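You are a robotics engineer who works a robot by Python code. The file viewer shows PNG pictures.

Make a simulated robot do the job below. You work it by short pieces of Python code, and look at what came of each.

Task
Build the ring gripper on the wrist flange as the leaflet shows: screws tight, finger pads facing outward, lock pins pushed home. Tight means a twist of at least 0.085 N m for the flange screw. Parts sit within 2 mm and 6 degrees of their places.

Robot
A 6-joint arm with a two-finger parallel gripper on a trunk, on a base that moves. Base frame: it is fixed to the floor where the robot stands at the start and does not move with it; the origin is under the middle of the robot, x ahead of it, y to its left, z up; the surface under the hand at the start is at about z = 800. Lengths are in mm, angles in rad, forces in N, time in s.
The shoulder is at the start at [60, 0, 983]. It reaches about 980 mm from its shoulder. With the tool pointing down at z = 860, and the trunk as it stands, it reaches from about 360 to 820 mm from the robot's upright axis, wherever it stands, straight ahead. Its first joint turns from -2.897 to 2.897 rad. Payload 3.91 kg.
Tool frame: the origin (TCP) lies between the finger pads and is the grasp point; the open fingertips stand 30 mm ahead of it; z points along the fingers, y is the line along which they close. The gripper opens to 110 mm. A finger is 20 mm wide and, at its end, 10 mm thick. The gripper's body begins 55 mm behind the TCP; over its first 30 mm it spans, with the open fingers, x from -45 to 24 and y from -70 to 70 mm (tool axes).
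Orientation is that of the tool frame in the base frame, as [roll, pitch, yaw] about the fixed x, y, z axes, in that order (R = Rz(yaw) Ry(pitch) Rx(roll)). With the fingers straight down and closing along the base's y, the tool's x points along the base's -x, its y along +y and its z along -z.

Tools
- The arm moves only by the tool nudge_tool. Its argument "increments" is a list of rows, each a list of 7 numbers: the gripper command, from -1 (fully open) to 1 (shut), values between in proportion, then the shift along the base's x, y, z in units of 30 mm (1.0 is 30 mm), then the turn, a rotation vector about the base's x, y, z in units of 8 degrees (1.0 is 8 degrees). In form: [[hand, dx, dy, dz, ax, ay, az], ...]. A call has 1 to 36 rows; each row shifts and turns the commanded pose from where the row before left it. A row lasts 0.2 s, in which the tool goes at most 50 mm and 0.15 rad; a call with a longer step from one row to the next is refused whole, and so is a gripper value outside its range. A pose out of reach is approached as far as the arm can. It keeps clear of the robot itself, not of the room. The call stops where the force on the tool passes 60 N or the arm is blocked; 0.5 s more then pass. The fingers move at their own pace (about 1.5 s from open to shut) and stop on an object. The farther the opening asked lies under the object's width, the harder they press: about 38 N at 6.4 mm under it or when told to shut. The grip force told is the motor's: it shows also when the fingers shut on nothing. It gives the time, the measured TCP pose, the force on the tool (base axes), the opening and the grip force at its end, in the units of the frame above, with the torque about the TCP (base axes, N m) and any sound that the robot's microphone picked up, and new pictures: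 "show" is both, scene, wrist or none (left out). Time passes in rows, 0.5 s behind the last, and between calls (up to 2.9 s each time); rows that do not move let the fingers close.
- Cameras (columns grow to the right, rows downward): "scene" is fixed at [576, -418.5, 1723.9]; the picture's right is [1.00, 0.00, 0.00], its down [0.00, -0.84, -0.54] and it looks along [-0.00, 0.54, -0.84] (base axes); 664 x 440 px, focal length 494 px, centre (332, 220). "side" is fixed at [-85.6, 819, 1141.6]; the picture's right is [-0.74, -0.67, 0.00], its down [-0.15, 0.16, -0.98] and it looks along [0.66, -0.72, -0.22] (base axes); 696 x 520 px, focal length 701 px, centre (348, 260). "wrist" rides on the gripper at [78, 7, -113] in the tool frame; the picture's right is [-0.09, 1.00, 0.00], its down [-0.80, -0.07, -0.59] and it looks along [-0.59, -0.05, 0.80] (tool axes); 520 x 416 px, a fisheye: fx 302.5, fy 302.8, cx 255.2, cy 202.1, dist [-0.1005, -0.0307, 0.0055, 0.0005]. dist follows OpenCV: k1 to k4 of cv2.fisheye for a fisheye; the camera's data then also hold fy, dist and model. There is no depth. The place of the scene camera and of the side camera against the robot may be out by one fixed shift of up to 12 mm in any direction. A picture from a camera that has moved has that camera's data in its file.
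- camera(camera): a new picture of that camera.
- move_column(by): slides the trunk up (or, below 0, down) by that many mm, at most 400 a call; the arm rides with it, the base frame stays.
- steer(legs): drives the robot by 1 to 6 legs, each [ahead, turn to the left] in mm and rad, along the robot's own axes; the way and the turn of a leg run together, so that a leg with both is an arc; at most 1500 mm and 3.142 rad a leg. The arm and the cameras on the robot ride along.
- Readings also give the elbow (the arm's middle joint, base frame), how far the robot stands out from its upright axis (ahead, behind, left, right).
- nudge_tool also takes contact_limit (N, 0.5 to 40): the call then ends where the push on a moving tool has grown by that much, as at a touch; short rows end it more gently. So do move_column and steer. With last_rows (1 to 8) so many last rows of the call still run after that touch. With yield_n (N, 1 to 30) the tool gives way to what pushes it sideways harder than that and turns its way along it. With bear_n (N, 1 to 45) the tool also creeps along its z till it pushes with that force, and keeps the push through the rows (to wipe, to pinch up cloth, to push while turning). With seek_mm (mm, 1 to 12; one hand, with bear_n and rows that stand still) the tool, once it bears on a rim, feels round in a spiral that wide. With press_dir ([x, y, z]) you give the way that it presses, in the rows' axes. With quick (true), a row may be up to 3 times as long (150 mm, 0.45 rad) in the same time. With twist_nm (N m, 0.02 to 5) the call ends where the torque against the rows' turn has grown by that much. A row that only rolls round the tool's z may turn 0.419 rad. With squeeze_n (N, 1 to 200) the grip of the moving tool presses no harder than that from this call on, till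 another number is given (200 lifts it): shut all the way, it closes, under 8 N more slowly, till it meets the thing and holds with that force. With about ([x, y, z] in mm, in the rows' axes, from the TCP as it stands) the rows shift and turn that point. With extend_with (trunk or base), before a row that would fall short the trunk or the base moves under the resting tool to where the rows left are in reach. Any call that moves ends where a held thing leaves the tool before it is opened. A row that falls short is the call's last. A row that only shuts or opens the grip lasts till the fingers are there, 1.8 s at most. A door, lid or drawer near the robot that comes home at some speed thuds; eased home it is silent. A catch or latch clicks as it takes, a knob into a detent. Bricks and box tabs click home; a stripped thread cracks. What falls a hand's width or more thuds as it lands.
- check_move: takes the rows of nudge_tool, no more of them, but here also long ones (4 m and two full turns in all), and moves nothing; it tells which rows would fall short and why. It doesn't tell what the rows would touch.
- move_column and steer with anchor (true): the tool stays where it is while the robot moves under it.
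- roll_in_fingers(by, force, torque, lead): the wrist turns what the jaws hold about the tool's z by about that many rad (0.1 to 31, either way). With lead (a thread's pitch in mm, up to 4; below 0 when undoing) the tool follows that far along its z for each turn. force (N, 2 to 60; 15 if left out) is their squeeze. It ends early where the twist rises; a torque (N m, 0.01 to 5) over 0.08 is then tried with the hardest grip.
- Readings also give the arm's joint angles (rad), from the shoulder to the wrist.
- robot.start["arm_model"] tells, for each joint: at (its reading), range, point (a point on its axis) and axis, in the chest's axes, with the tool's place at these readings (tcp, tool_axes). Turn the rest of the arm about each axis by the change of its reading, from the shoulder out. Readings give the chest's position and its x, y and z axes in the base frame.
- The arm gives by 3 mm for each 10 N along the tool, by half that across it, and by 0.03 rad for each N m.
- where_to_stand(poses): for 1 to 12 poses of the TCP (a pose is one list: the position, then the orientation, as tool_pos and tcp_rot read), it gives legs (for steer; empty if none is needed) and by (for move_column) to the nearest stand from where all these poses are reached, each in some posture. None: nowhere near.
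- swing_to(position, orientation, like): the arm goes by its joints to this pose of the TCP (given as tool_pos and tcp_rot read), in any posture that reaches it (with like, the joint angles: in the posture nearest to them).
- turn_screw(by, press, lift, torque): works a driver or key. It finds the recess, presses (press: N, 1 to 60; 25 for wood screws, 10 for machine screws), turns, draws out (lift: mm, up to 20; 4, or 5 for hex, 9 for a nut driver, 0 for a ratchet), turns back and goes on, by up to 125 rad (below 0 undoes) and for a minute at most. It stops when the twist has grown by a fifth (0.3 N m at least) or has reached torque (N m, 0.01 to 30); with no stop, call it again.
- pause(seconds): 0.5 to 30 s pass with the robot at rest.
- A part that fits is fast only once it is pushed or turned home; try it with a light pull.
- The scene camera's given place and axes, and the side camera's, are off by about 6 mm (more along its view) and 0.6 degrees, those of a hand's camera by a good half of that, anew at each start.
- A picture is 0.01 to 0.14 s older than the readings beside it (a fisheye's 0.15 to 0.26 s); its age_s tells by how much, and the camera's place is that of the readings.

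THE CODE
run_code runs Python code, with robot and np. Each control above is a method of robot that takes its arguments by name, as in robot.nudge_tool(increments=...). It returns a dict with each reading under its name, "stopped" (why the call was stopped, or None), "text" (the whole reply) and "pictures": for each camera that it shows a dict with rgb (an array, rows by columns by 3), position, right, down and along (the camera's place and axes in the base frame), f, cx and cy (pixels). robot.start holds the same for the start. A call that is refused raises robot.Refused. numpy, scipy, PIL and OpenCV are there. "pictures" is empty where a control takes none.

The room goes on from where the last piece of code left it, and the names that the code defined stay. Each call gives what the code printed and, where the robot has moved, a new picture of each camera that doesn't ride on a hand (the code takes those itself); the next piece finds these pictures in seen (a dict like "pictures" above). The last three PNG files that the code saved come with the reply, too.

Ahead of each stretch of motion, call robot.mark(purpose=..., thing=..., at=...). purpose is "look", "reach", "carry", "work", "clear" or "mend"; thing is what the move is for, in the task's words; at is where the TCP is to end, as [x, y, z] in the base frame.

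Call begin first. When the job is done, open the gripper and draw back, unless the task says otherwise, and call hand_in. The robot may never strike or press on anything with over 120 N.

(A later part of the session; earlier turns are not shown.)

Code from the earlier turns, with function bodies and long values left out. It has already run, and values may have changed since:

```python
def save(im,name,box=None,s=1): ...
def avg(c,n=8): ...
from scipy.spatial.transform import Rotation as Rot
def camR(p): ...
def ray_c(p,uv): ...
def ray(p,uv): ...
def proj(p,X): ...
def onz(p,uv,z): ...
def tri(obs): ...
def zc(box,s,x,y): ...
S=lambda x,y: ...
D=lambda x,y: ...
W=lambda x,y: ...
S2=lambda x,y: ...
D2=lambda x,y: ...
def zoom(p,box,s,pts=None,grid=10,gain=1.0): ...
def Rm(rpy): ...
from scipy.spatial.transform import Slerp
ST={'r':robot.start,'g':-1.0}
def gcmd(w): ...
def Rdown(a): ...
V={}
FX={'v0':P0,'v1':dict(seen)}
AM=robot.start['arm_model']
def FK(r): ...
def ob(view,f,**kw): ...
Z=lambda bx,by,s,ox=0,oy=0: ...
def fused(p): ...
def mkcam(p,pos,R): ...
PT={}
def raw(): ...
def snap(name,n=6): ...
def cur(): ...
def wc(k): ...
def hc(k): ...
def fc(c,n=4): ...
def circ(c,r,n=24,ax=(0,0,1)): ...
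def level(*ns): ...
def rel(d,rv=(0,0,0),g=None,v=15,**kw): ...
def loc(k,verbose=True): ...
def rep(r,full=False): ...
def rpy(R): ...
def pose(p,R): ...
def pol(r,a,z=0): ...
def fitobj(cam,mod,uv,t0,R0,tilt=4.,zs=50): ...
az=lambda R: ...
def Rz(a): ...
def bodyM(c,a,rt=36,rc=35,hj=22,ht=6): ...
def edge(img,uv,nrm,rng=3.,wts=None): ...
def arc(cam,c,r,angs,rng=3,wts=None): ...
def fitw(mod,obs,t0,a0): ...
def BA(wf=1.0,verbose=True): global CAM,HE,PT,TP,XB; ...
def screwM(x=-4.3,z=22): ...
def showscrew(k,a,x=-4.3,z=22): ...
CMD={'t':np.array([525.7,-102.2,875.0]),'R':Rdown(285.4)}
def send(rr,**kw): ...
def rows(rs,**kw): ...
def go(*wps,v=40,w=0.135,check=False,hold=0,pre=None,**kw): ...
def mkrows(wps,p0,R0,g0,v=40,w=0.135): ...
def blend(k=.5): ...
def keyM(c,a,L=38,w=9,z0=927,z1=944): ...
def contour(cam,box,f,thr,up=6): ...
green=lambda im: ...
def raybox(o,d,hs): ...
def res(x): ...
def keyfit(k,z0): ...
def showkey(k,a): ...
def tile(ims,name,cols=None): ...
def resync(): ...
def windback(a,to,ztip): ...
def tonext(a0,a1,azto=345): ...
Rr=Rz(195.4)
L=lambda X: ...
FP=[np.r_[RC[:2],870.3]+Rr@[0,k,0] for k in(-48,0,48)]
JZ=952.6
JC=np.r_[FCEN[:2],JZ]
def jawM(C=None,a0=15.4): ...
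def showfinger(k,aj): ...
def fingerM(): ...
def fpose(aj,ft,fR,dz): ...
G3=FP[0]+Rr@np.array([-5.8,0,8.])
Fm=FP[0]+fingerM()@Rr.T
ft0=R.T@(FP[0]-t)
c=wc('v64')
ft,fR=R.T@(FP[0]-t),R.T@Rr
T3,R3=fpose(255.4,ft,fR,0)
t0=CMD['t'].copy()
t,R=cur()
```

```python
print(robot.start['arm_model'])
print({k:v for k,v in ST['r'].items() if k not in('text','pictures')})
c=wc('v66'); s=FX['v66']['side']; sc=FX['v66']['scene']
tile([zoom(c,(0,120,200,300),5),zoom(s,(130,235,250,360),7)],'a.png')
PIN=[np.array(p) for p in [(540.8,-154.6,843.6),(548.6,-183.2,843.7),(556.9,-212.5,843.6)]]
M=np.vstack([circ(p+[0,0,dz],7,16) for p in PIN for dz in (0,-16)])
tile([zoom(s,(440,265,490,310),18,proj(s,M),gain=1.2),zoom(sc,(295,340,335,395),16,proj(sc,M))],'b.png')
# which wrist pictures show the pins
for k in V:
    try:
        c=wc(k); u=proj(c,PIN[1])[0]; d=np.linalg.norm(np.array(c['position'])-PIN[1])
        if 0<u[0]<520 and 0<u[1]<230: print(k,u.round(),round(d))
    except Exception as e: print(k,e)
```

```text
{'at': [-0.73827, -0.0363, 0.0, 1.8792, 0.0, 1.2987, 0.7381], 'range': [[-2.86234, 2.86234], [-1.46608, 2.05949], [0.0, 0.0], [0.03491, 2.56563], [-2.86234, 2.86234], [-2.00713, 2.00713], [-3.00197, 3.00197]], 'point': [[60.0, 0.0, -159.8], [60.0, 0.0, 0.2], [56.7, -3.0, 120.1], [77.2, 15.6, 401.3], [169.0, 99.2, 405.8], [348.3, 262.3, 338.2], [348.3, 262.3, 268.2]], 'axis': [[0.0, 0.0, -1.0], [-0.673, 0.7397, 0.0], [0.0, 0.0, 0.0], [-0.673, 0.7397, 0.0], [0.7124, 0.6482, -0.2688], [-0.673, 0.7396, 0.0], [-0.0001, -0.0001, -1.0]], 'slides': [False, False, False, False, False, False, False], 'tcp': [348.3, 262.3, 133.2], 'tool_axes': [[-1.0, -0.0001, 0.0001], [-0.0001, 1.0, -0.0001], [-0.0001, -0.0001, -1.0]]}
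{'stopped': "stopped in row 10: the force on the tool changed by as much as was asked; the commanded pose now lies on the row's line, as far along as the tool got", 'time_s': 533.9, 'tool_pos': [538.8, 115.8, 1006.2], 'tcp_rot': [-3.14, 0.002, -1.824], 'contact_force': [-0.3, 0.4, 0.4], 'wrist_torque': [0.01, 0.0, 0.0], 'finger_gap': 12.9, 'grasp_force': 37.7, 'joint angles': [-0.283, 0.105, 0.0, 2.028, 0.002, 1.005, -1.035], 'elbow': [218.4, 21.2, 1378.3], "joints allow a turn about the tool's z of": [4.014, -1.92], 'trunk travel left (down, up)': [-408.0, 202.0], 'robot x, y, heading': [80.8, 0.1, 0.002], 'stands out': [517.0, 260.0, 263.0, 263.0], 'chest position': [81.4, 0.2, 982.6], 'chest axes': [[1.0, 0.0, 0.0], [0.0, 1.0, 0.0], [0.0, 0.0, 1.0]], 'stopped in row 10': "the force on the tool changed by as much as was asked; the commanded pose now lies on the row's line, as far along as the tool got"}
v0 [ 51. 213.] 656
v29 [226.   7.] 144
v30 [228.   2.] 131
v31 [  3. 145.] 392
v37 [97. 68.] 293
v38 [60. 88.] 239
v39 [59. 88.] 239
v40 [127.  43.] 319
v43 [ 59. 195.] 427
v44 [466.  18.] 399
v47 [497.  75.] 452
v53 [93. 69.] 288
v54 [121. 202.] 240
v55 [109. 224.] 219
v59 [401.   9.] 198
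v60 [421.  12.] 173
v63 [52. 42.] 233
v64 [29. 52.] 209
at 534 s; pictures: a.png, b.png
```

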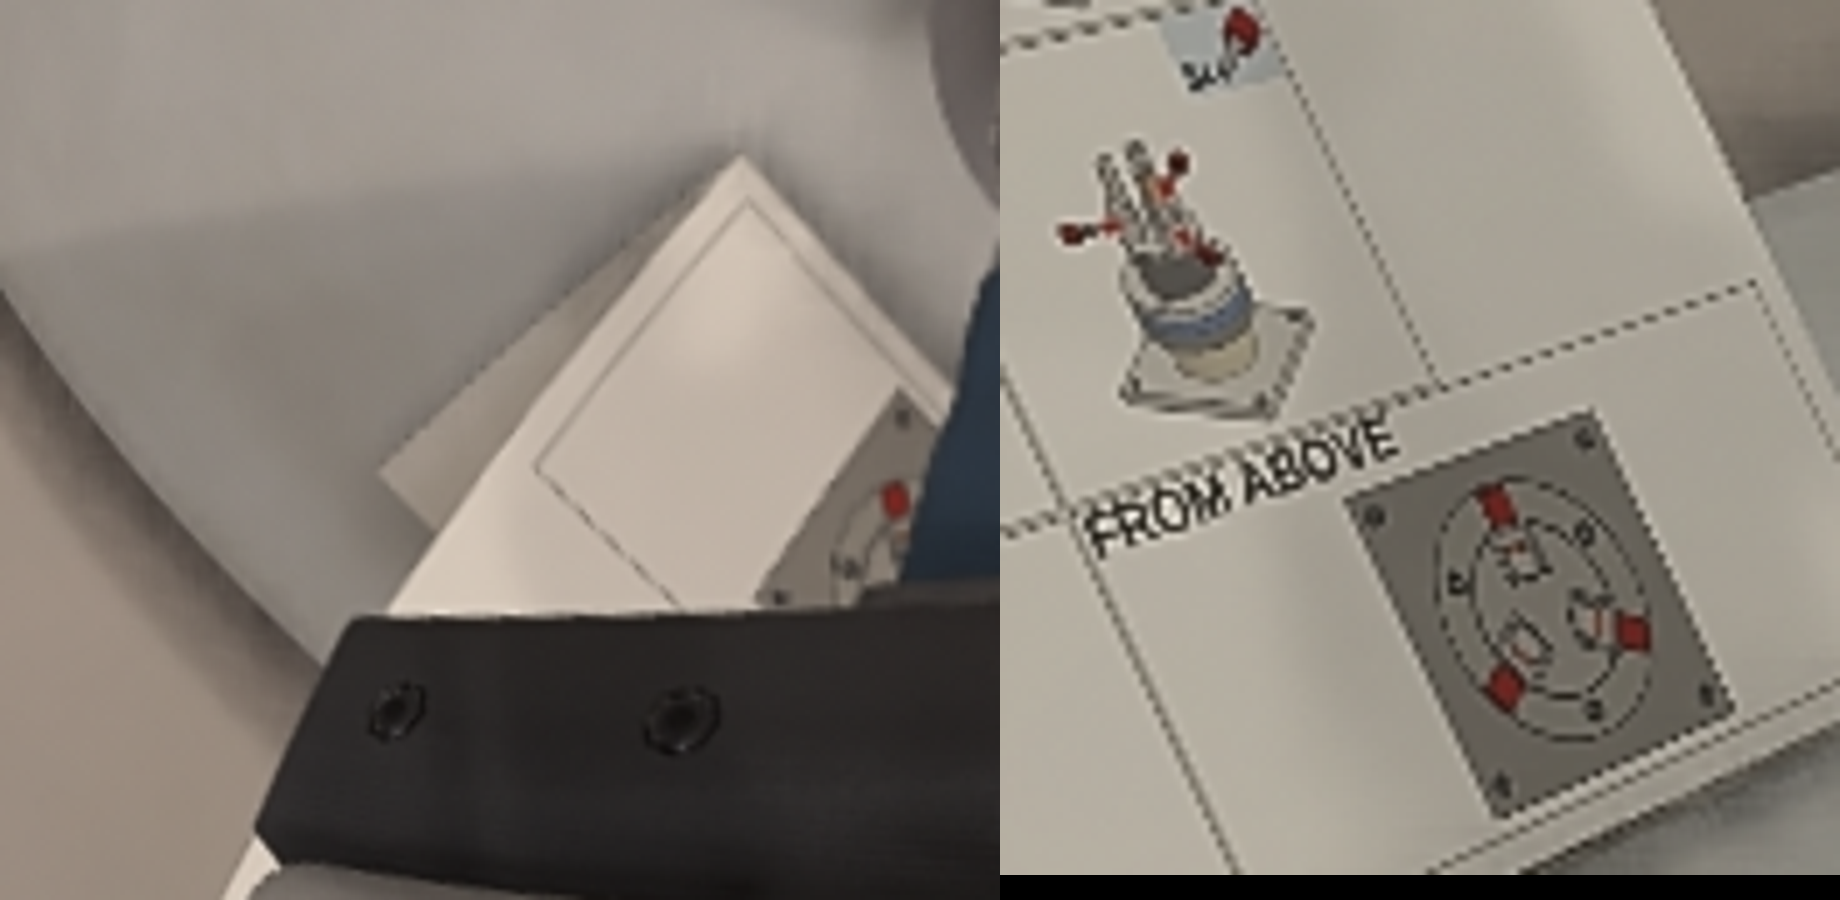

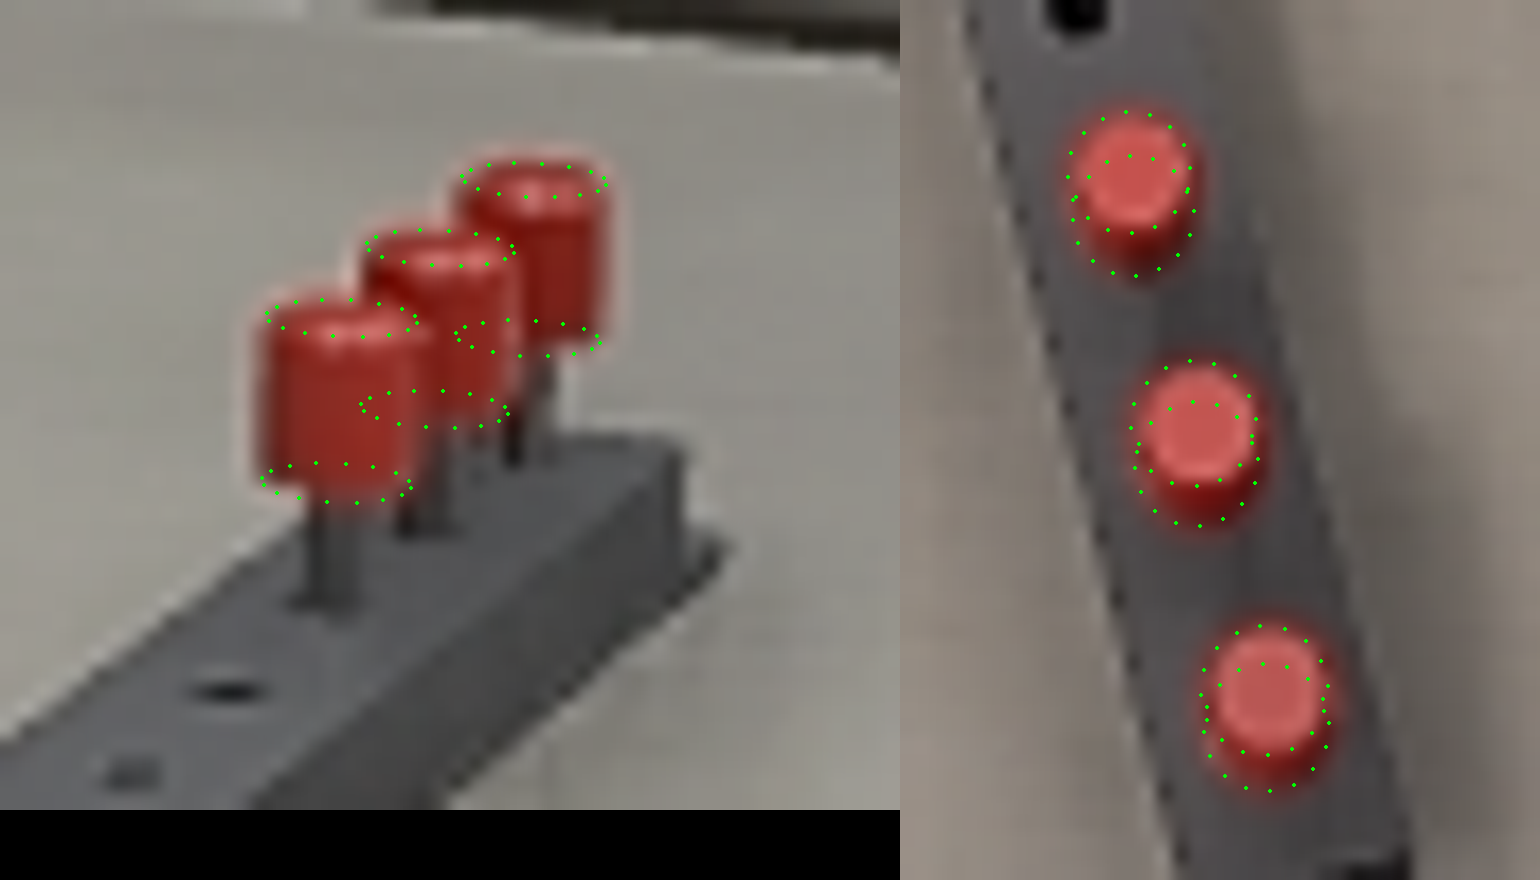

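```python
ims=[]
for k in ['v29','v38','v54','v55','v60','v63','v64']:
    c=wc(k); u=proj(c,M); lo=np.maximum(u.min(0)-8,0).astype(int); hi=(u.max(0)+8).astype(int)
    sca=min(600/(hi[0]-lo[0]),500/(hi[1]-lo[1]))
    ims.append(zoom(c,(lo[0],lo[1],hi[0],hi[1]),sca,u,gain=1.2))
tile(ims[:3],'a.png'); tile(ims[3:5],'b.png'); tile(ims[5:],'c.png')
```

```text
at 534 s; pictures: a.png, b.png, c.png
```

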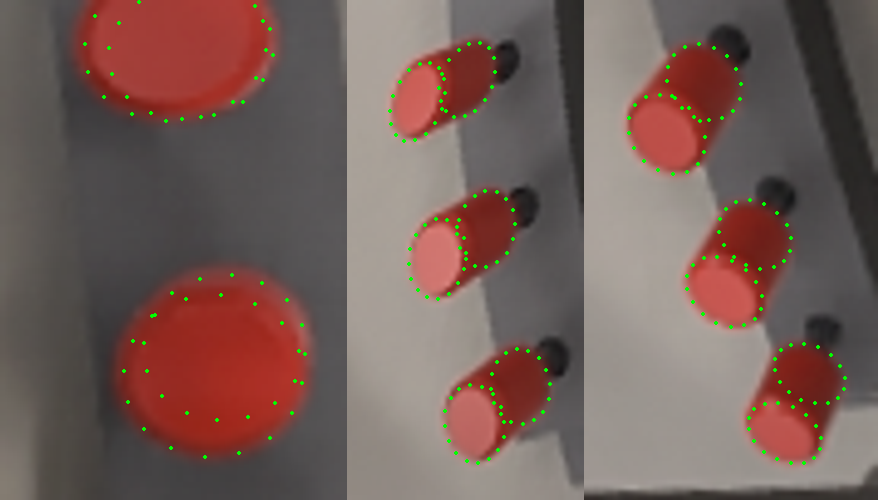

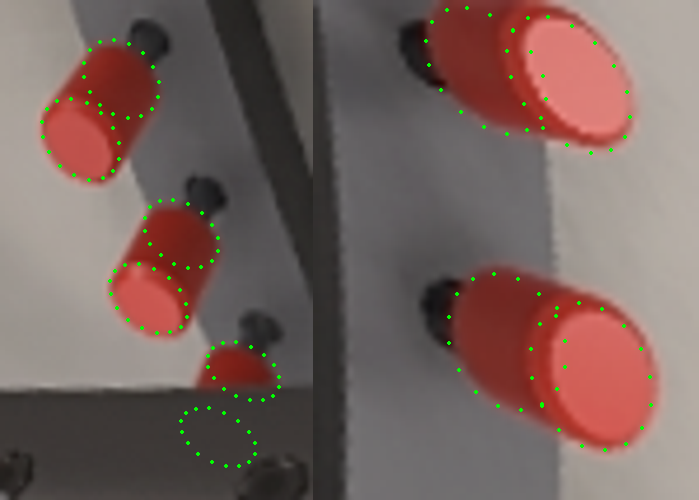

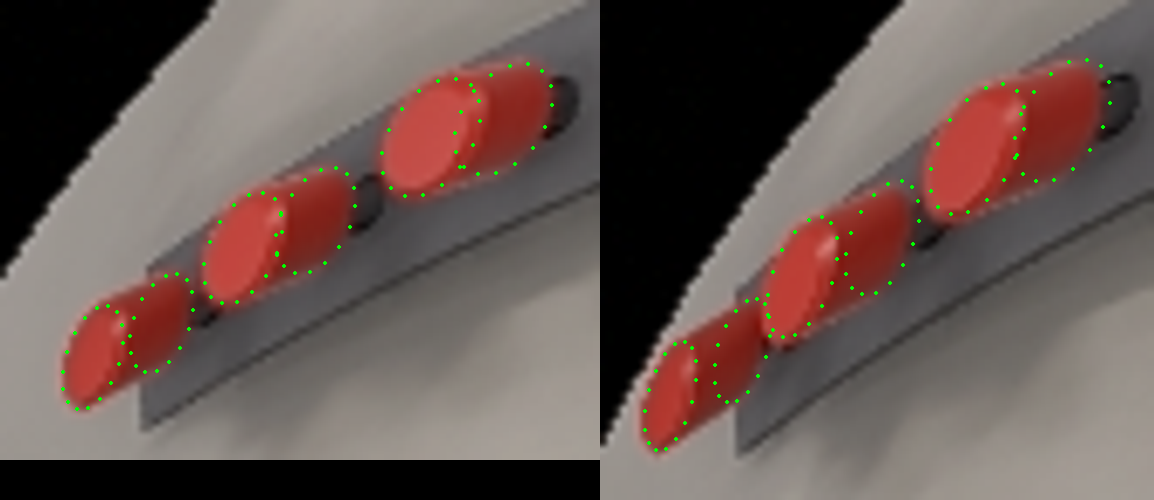

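```python
def Rtilt(a,tl):
    a=np.radians(a);tl=np.radians(tl); h=np.array([np.cos(a),np.sin(a),0]); up=np.array([0,0,1.])
    z=-np.cos(tl)*up+np.sin(tl)*h; x=np.cos(tl)*h+np.sin(tl)*up
    return np.array([x,np.cross(z,x),z]).T
def chain(q,ch=None):
    ch=np.array(ST['r']['chest position']) if ch is None else ch
    dq=np.array(q)-np.array(AM['at']); R=np.eye(3);t=np.zeros(3);P=[]
    for i in range(7):
        a=np.array(AM['axis'][i]); c=np.array(AM['point'][i]); P.append(ch+t+R@c)
        if np.linalg.norm(a)<.5: continue
        Ri=Rot.from_rotvec(a/np.linalg.norm(a)*dq[i]).as_matrix(); t=t+R@(c-Ri@c); R=R@Ri
    return ch+R@np.array(AM['tcp'])+t,R@np.array(AM['tool_axes']).T,np.array(P)
from scipy.optimize import least_squares
def IK(t,R,q0):
    idx=[0,1,3,4,5,6]
    def f(x):
        q=np.zeros(7);q[idx]=x; a,B,_=chain(q); return np.r_[(a-t)/200,Rot.from_matrix(B@R.T).as_rotvec()]
    s=least_squares(f,np.array(q0)[idx]); q=np.zeros(7);q[idx]=s.x; return q
def track(wps,q0,n=12,verbose=True):
    t,R,_=chain(q0); Q=[np.array(q0)]
    for w in wps:
        sl=Slerp([0,1],Rot.from_matrix([R,w[1]]))
        for s in np.linspace(0,1,n+1)[1:]: Q.append(IK(t+(np.array(w[0])-t)*s,sl(s).as_matrix(),Q[-1]))
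        t,R=np.array(w[0]),w[1]; P=chain(Q[-1])[2]
        if verbose: print(t.round(),'q',Q[-1][[0,1,3,4,5,6]].round(2),'min|q5|',np.abs(np.array(Q[-n:])[:,5]).min().round(2),'wrist',P[5].round(),'elbow',P[3].round())
    return np.array(Q)
PINZ=JZ-11.7; KL=16.3; RF=37.45
def pingrip(th,s=13.8):
    d=np.array([np.sin(np.radians(th)),0,np.cos(np.radians(th))]); return np.array([10,0,30.])-s*d,d
def pickpose(P,a,th):
    K,d=pingrip(th); R=Rtilt(a,-th); return P-R@K,R
def inspose(aj,th,out=0,K=None):
    K=pingrip(th)[0] if K is None else K; R=Rtilt(aj+180,90-th)
    return np.array([JC[0],JC[1],PINZ])+pol(RF+KL+out,aj)-R@K,R
q0=np.array(ST['r']['joint angles'])
for th in (45,55):
    print(th)
    W=[pickpose(PIN[1],285.4,th),inspose(135.4,th,35),inspose(135.4,th),pickpose(PIN[0],240,th),inspose(15.4,th,35),inspose(15.4,th),pickpose(PIN[2],150,th),inspose(255.4,th,35),inspose(255.4,th)]
    Q=track(W,q0)
```

```text
45
[ 552. -197.  858.] q [ 0.64  0.72  1.71  0.46  1.4  -2.72] min|q5| 0.92 wrist [ 591. -337. 1003.] elbow [ 375. -175. 1259.]
[470. 209. 955.] q [-0.94  0.22  2.25 -0.93  1.06 -0.79] min|q5| 0.54 wrist [ 367.  311. 1100.] elbow [ 214.  100. 1365.]
[495. 184. 955.] q [-0.85  0.21  2.26 -0.98  1.02 -0.82] min|q5| 1.02 wrist [ 392.  286. 1100.] elbow [ 221.   91. 1366.]
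[ 534. -167.  858.] q [ 0.74  0.51  2.15  0.98  0.98 -2.57] min|q5| 0.36 wrist [ 461. -292. 1003.] elbow [ 310. -154. 1313.]
[643. 164. 955.] q [-0.31  0.83  1.18  0.03  1.92  0.04] min|q5| 0.73 wrist [ 783.  202. 1100.] elbow [ 448.   97. 1224.]
[609. 155. 955.] q [-0.31  0.74  1.35  0.03  1.83  0.03] min|q5| 1.83 wrist [ 749.  193. 1100.] elbow [ 426.   90. 1252.]
[ 545. -205.  858.] q [ 0.45  0.34  2.52 -3.03  0.5   3.1 ] min|q5| 0.15 wrist [ 419. -133. 1003.] elbow [ 293.  -73. 1348.]
[518.  37. 955.] q [ 0.3   0.16  2.33 -2.14 -0.99  3.95] min|q5| 0.06 wrist [ 481. -104. 1100.] elbow [ 238.  -29. 1372.]
[526.  70. 955.] q [ 0.2   0.16  2.33 -2.08 -0.94  3.98] min|q5| 0.94 wrist [ 490.  -70. 1100.] elbow [ 241.  -20. 1372.]
55
[ 554. -201.  855.] q [ 0.67  0.81  1.63  0.5   1.56 -2.75] min|q5| 0.93 wrist [ 598. -363.  973.] elbow [ 389. -197. 1231.]
[472. 207. 960.] q [-0.86  0.16  2.23 -0.77  0.96 -0.98] min|q5| 0.61 wrist [ 388.  289. 1128.] elbow [ 206.   76. 1372.]
[497. 182. 960.] q [-0.77  0.16  2.23 -0.81  0.92 -1.03] min|q5| 0.92 wrist [ 413.  265. 1128.] elbow [ 212.   69. 1372.]
[ 531. -171.  855.] q [ 0.8   0.59  2.13  1.06  1.13 -2.69] min|q5| 0.42 wrist [ 447. -316.  973.] elbow [ 318. -182. 1294.]
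[640. 163. 960.] q [-0.31  0.73  1.3   0.02  1.72  0.03] min|q5| 0.71 wrist [ 754.  194. 1128.] elbow [ 421.   89. 1257.]
[607. 154. 960.] q [-0.31  0.64  1.46  0.02  1.65  0.03] min|q5| 1.65 wrist [ 720.  185. 1128.] elbow [ 397.   82. 1282.]
[ 541. -203.  855.] q [ 0.44  0.41  2.6  -3.05  0.83  3.13] min|q5| 0.21 wrist [ 395. -119.  973.] elbow [ 317.  -82. 1335.]
[518.  39. 960.] q [0.21 0.1  2.3  0.82 0.9  1.03] min|q5| 0.11 wrist [ 489.  -74. 1128.] elbow [ 219.  -16. 1377.]
[527.  73. 960.] q [0.11 0.11 2.29 0.86 0.85 1.09] min|q5| 0.85 wrist [ 497.  -41. 1128.] elbow [ 222.   -9. 1376.]
at 534 s; pictures: none, as the robot has not moved
```

```python
t0=CMD['t'].copy(); g=gcmd(28)
PA,RA=pickpose(PIN[1],285.4,45)
W=[(t0+pol(14,255.4,8),CMD['R'],g),(t0+pol(45,260,10),Rtilt(258,-4)),(PA+[-3,50,75],Rtilt(281,-38)),(PA+[0,4,30],RA),(PA,RA)]
Q=track(W,q0)
go(*W,check=True)
# later legs
TA,RI=inspose(135.4,45,36)
W2=[(PA+[0,0,40],RA),((500,-60,975),Rtilt(295,-12)),((445,90,990),Rtilt(308,25)),((450,180,970),Rtilt(314,42)),(TA,RI)]
Q2=track(W2,Q[-1])
PB,RB=pickpose(PIN[0],270,55); TB,RIB=inspose(15.4,55,36); PC,RC=pickpose(PIN[2],90,45); TC,RIC=inspose(255.4,45,36)
Q3=track([(PB,RB),(TB,RIB),(PC,RC),(TC,RIC)],Q2[-1])
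```

```text
[ 535.  103. 1014.] q [-0.26  0.08  2.03 -0.    1.03 -1.06] min|q5| 1.01 wrist [ 535.  103. 1219.] elbow [ 210.   18. 1378.]
[ 531.   72. 1016.] q [-0.15  0.04  2.07  0.08  1.   -1.25] min|q5| 1.0 wrist [ 528.   58. 1221.] elbow [ 196.    8. 1381.]
[ 549. -147.  933.] q [ 0.56  0.47  1.86  0.48  1.33 -2.56] min|q5| 0.98 wrist [ 573. -271. 1095.] elbow [ 324. -114. 1322.]
[ 552. -193.  888.] q [ 0.64  0.66  1.71  0.46  1.44 -2.7 ] min|q5| 1.34 wrist [ 591. -333. 1033.] elbow [ 363. -164. 1275.]
[ 552. -197.  858.] q [ 0.64  0.72  1.71  0.46  1.4  -2.72] min|q5| 1.4 wrist [ 591. -337. 1003.] elbow [ 375. -175. 1259.]
12 every row is in reach
[ 552. -197.  898.] q [ 0.64  0.65  1.7   0.45  1.47 -2.69] min|q5| 1.4 wrist [ 591. -337. 1043.] elbow [ 360. -163. 1278.]
[500 -60 975] q [ 0.26  0.1   2.15  0.19  1.04 -2.37] min|q5| 1.04 wrist [ 518.  -99. 1176.] elbow [ 216.  -19. 1377.]
[445  90 990] q [-0.56 -0.12  2.39 -0.56  0.91 -1.31] min|q5| 0.83 wrist [ 392.  158. 1176.] elbow [ 131.   -6. 1384.]
[450 180 970] q [-0.92  0.1   2.32 -0.87  1.05 -0.84] min|q5| 0.92 wrist [ 355.  279. 1122.] elbow [ 190.   63. 1377.]
[469. 210. 955.] q [-0.95  0.22  2.25 -0.93  1.06 -0.78] min|q5| 1.05 wrist [ 366.  311. 1100.] elbow [ 214.  100. 1365.]
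[ 541. -173.  855.] q [ 0.71  0.71  1.85  0.69  1.38 -2.7 ] min|q5| 0.48 wrist [ 541. -341.  973.] elbow [ 362. -188. 1261.]
[641. 163. 960.] q [-0.31  0.73  1.3   0.02  1.73  0.03] min|q5| 0.96 wrist [ 755.  195. 1128.] elbow [ 422.   89. 1256.]
[ 557. -198.  858.] q [ 0.13  0.49  2.19 -1.25  0.83  2.51] min|q5| 0.8 wrist [ 557.  -53. 1003.] elbow [ 361.  -28. 1318.]
[517.  36. 955.] q [0.3  0.16 2.33 1.   1.   0.8 ] min|q5| 0.64 wrist [ 481. -105. 1100.] elbow [ 238.  -30. 1372.]
at 534 s; pictures: scene, side
```

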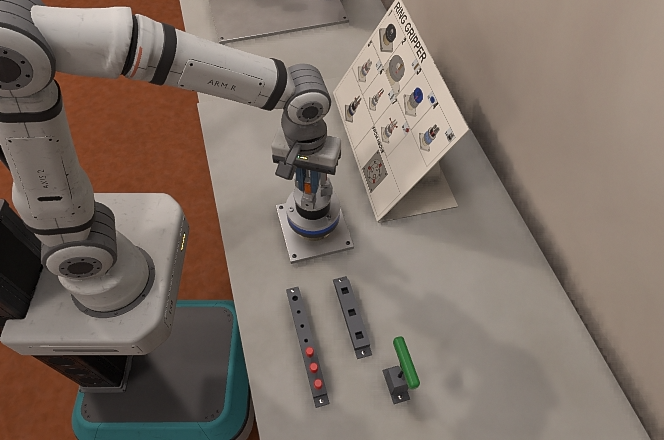

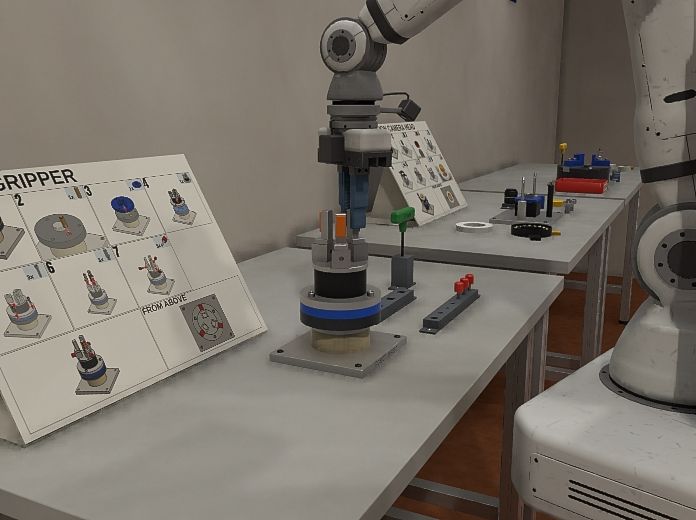

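```python
robot.mark(purpose='clear',thing='finger',at=[float(x) for x in t0+pol(45,260,10)])
rows([(g,(0,0,0))])
robot.mark(purpose='reach',thing='lock pin',at=[float(x) for x in PA])
W=[(t0+pol(14,255.4,8),CMD['R'],g),(t0+pol(45,260,10),Rtilt(258,-4)),(PA+[-11,50,75],Rtilt(282,-40)),(PA+[-1,4,32],RA),(PA,RA)]
go(*W,v=34,hold=3)
snap('v67'); c=wc('v67'); t,R=fused(V['v67']); s=fc('side'); sc=fc('scene')
def pinM(K,d,n=16):
    return np.vstack([circ(K,6.4,n,d),circ(K+1.1*d,7.5,n,d),circ(K+KL*d,7.5,n,d),circ(K+42*d,2.9,8,d)])
FT=np.array([[x,y,z] for x in(-10,10) for y in(-14,14) for z in(30,10)])
M=np.vstack([pinM(p,np.array([0,0,-1.])) for p in PIN]+[t+FT@R.T])
print(R.T@(PIN[1]-t),pingrip(45))
tile([zoom(c,(170,70,330,230),7,proj(c,M),gain=1.2)],'a.png')
tile([zoom(s,(435,245,505,310),14,proj(s,M),gain=1.2),zoom(sc,(290,335,340,395),14,proj(sc,M))],'b.png')
```

```text
t 534.6 pos [538.9, 115.9, 1005.9] az -104.51 z [ 0.002 -0.    -1.   ] F [0.0, -0.1, -0.2] T [0.02, -0.02, 0.01] gap 28.0 0.0 stop None {'mean force': [0.16, 0.08, 0.2], "joints allow a turn about the tool's z of": [4.014, -1.92]}
   fused [ 538.41  115.36 1006.07] - cmd [-0.31 -1.03 -0.34] [ 1.1 -3.   1.6]
t 538.1 pos [552.6, -196.4, 856.4] az -74.20 z [-0.185  0.686 -0.704] F [0.2, -0.6, 0.7] T [0.01, -0.01, -0.01] gap 28.0 0.0 stop None {'mean force': [-0.02, -0.19, -0.08], "joints allow a turn about the tool's z of": [5.585, -0.175]}
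   fused [ 552.32 -197.24  856.39] - cmd [-0.03 -0.4  -1.8 ] [ 5.5 -4.2  1.4]
[-1.215 -0.091 19.247] (array([ 0.242,  0.   , 20.242]), array([0.707, 0.   , 0.707]))
at 538 s; pictures: scene, side, a.png, b.png
```

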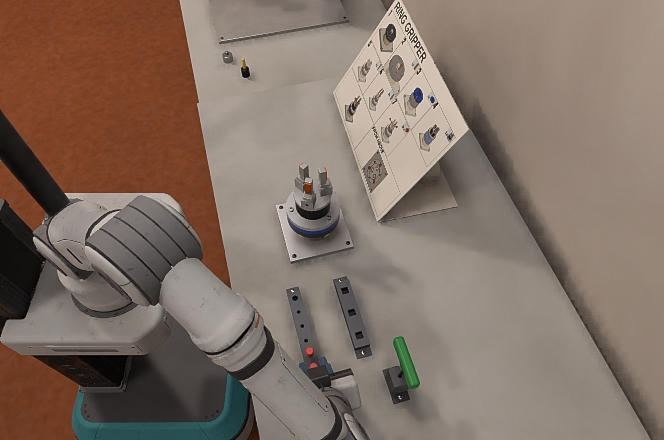

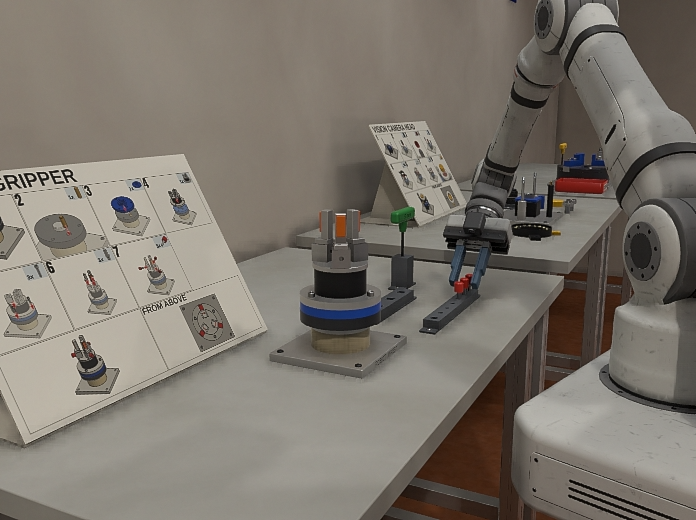

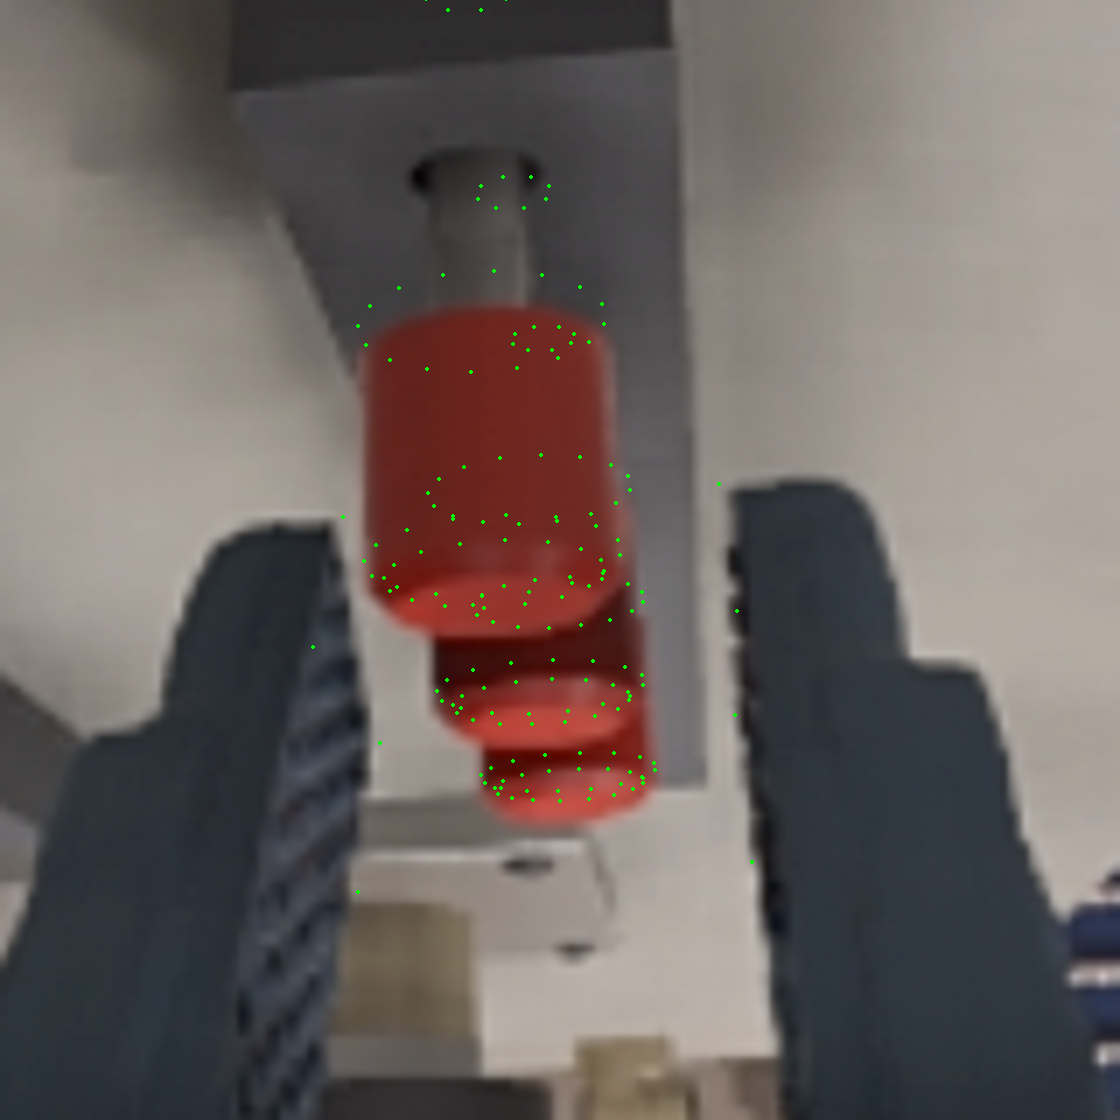

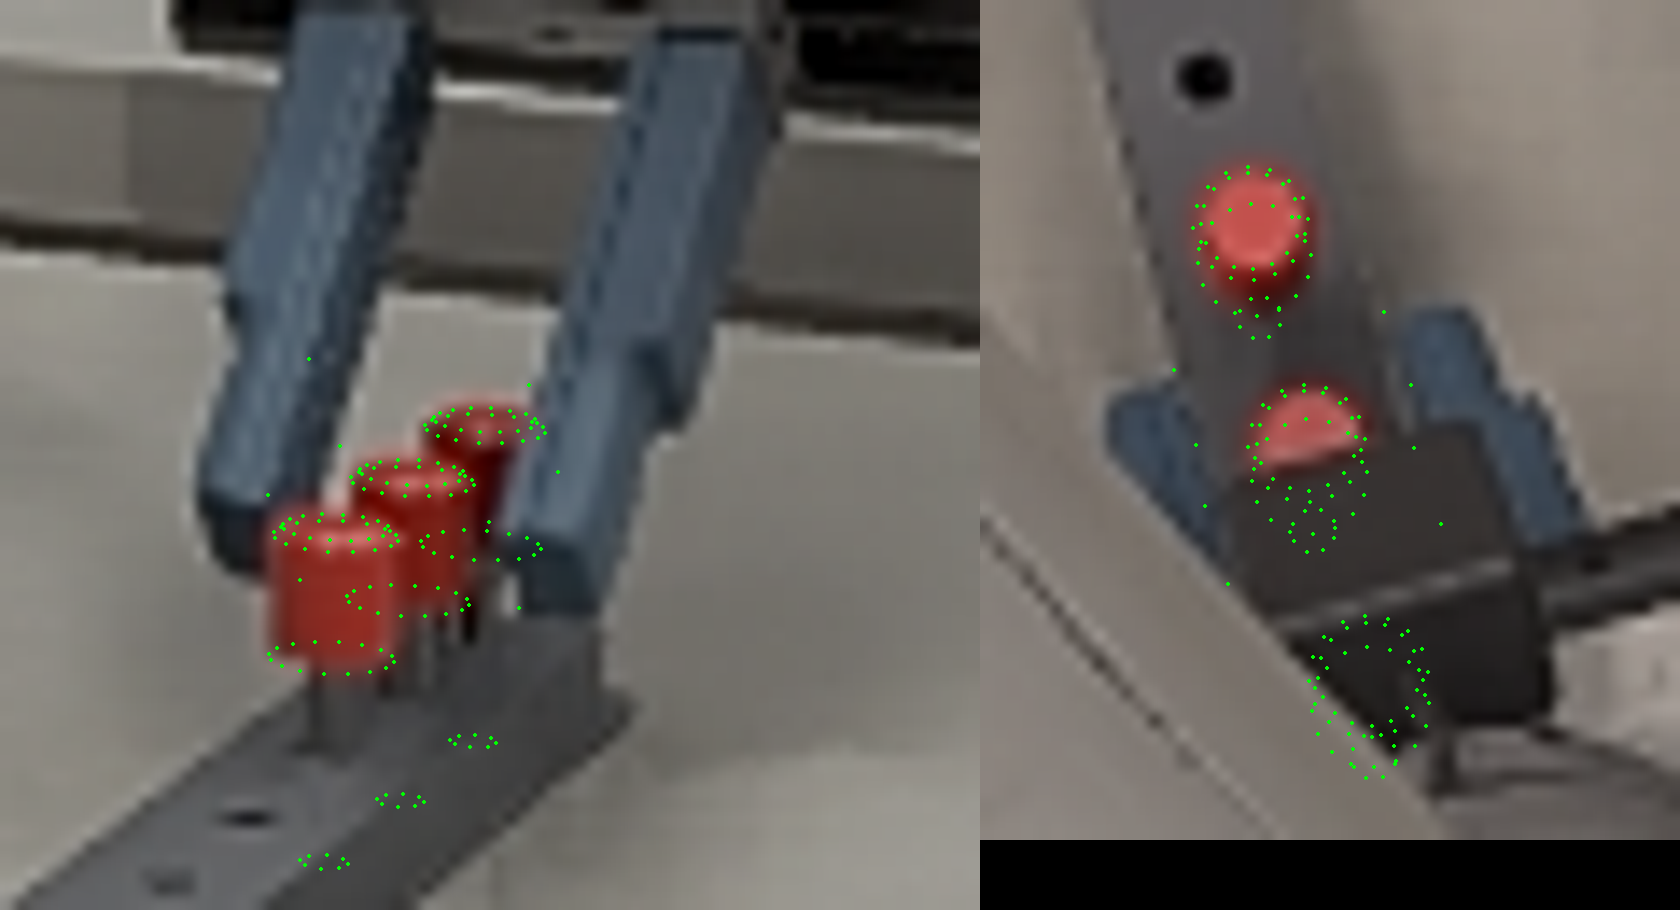

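```python
rows([(g,(-0.1,0.4,3.6)),(g,(0,0,0)),(g,(0,0,0))])
snap('v68'); c=wc('v68'); t,R=fused(V['v68'])
dn=np.array([0,0,-1.])
M=np.vstack([pinM(p+[0,0,1.7],dn) for p in PIN]+[t+FT@R.T])
print(R.T@(PIN[1]+[0,0,1.7]-t))
tile([zoom(c,(170,70,330,230),7,proj(c,M),gain=1.2)],'a.png')
tile([zoom(c,(0,0,520,260),3,proj(c,np.array(list(PT.values()))),gain=1.1)],'b.png')
```

```text
t 538.8 pos [553.2, -196.6, 860.8] az -74.20 z [-0.187  0.684 -0.705] F [0.7, -0.2, 0.6] T [-0.01, -0.02, 0.01] gap 28.0 0.0 stop None {'mean force': [0.25, -0.01, -0.19], "joints allow a turn about the tool's z of": [5.585, -0.175]}
   fused [ 552.6  -197.45  860.36] - cmd [ 0.35 -1.02 -1.43] [ 3.8 -4.1  1.9]
[ 0.162  0.121 21.042]
at 539 s; pictures: scene, side, a.png, b.png
```

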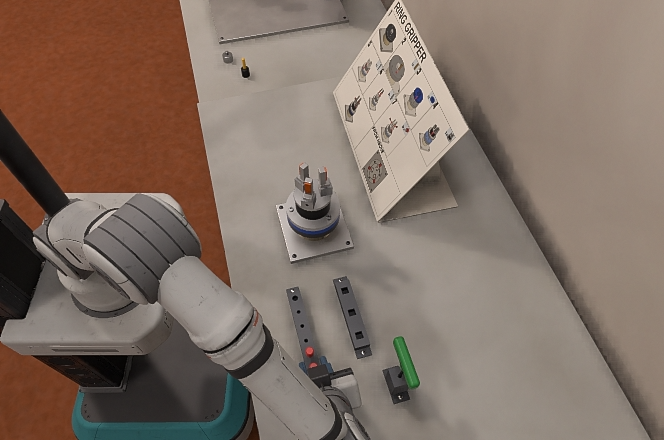

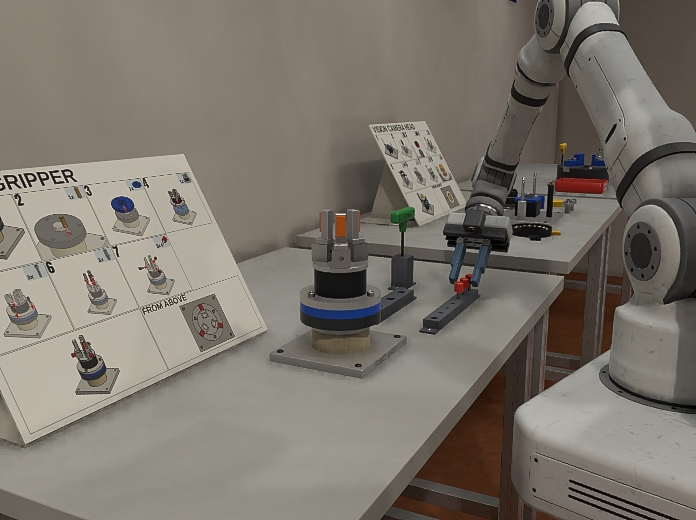

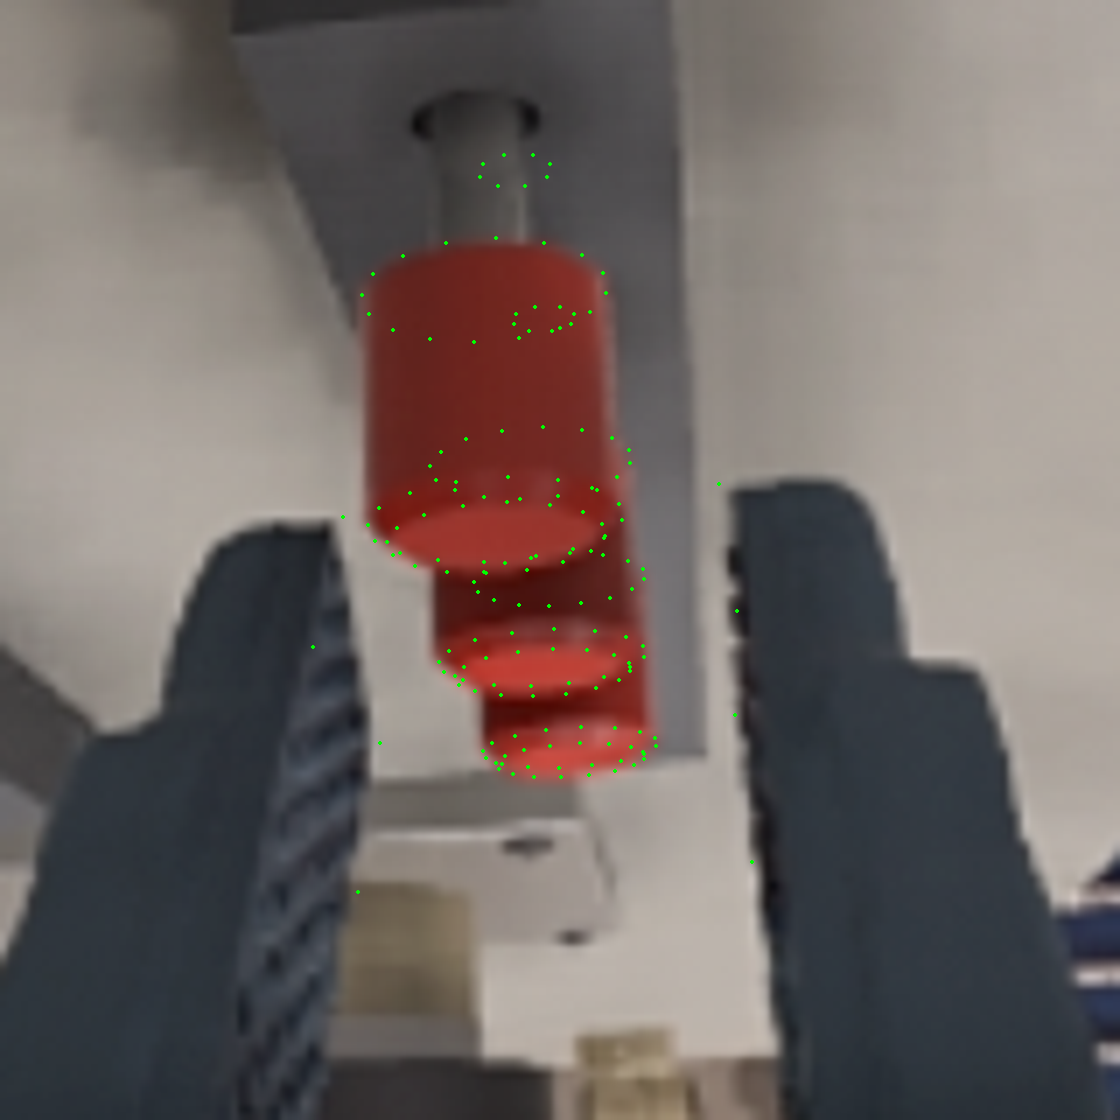

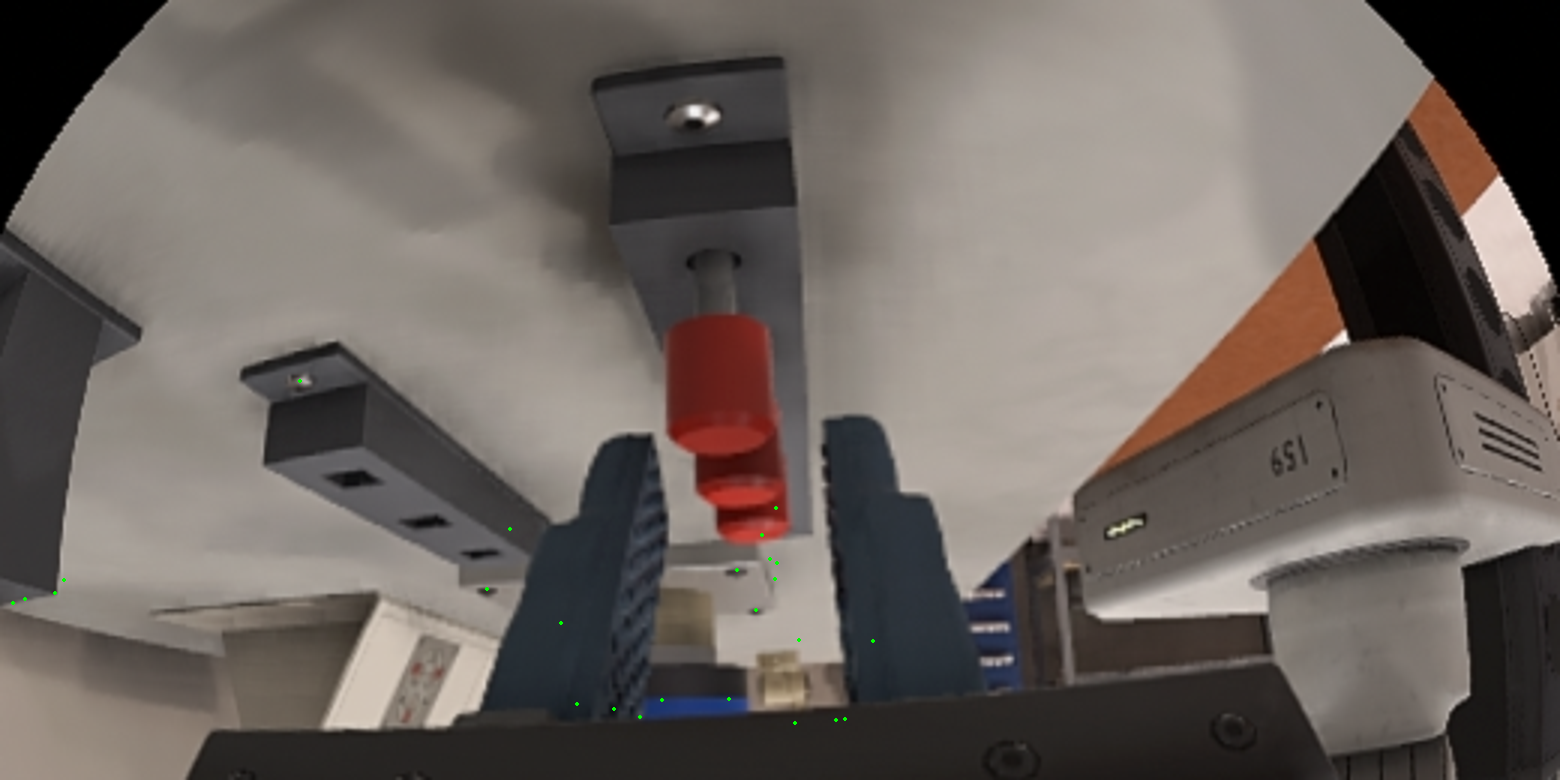

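```python
rows([(1,(0,0,0))])
snap('v69'); c=wc('v69'); t,R=fused(V['v69'])
KA=R.T@(PIN[1]+[0,0,1.7]-t); dA=R.T@dn; print(KA,dA)
s=fc('side'); sc=fc('scene')
M=np.vstack([pinM(p+[0,0,1.7],dn) for p in PIN[1:2]])
tile([zoom(c,(190,90,310,210),7,proj(c,M),gain=1.2),zoom(s,(435,245,505,310),14,gain=1.2)],'a.png')
```

```text
t 539.6 pos [553.3, -196.6, 860.6] az -74.20 z [-0.187  0.684 -0.705] F [-1.1, -0.8, -0.6] T [-0.01, 0.0, -0.03] gap 13.3 37.3 stop None {'mean force': [-0.08, 0.21, -0.22], "joints allow a turn about the tool's z of": [5.585, -0.175]}
   fused [ 552.86 -197.59  860.29] - cmd [ 0.6  -1.15 -1.49] [ 3.5 -4.6  1.9]
[-0.032  0.337 21.138] [0.709 0.005 0.706]
at 540 s; pictures: scene, side, a.png
```

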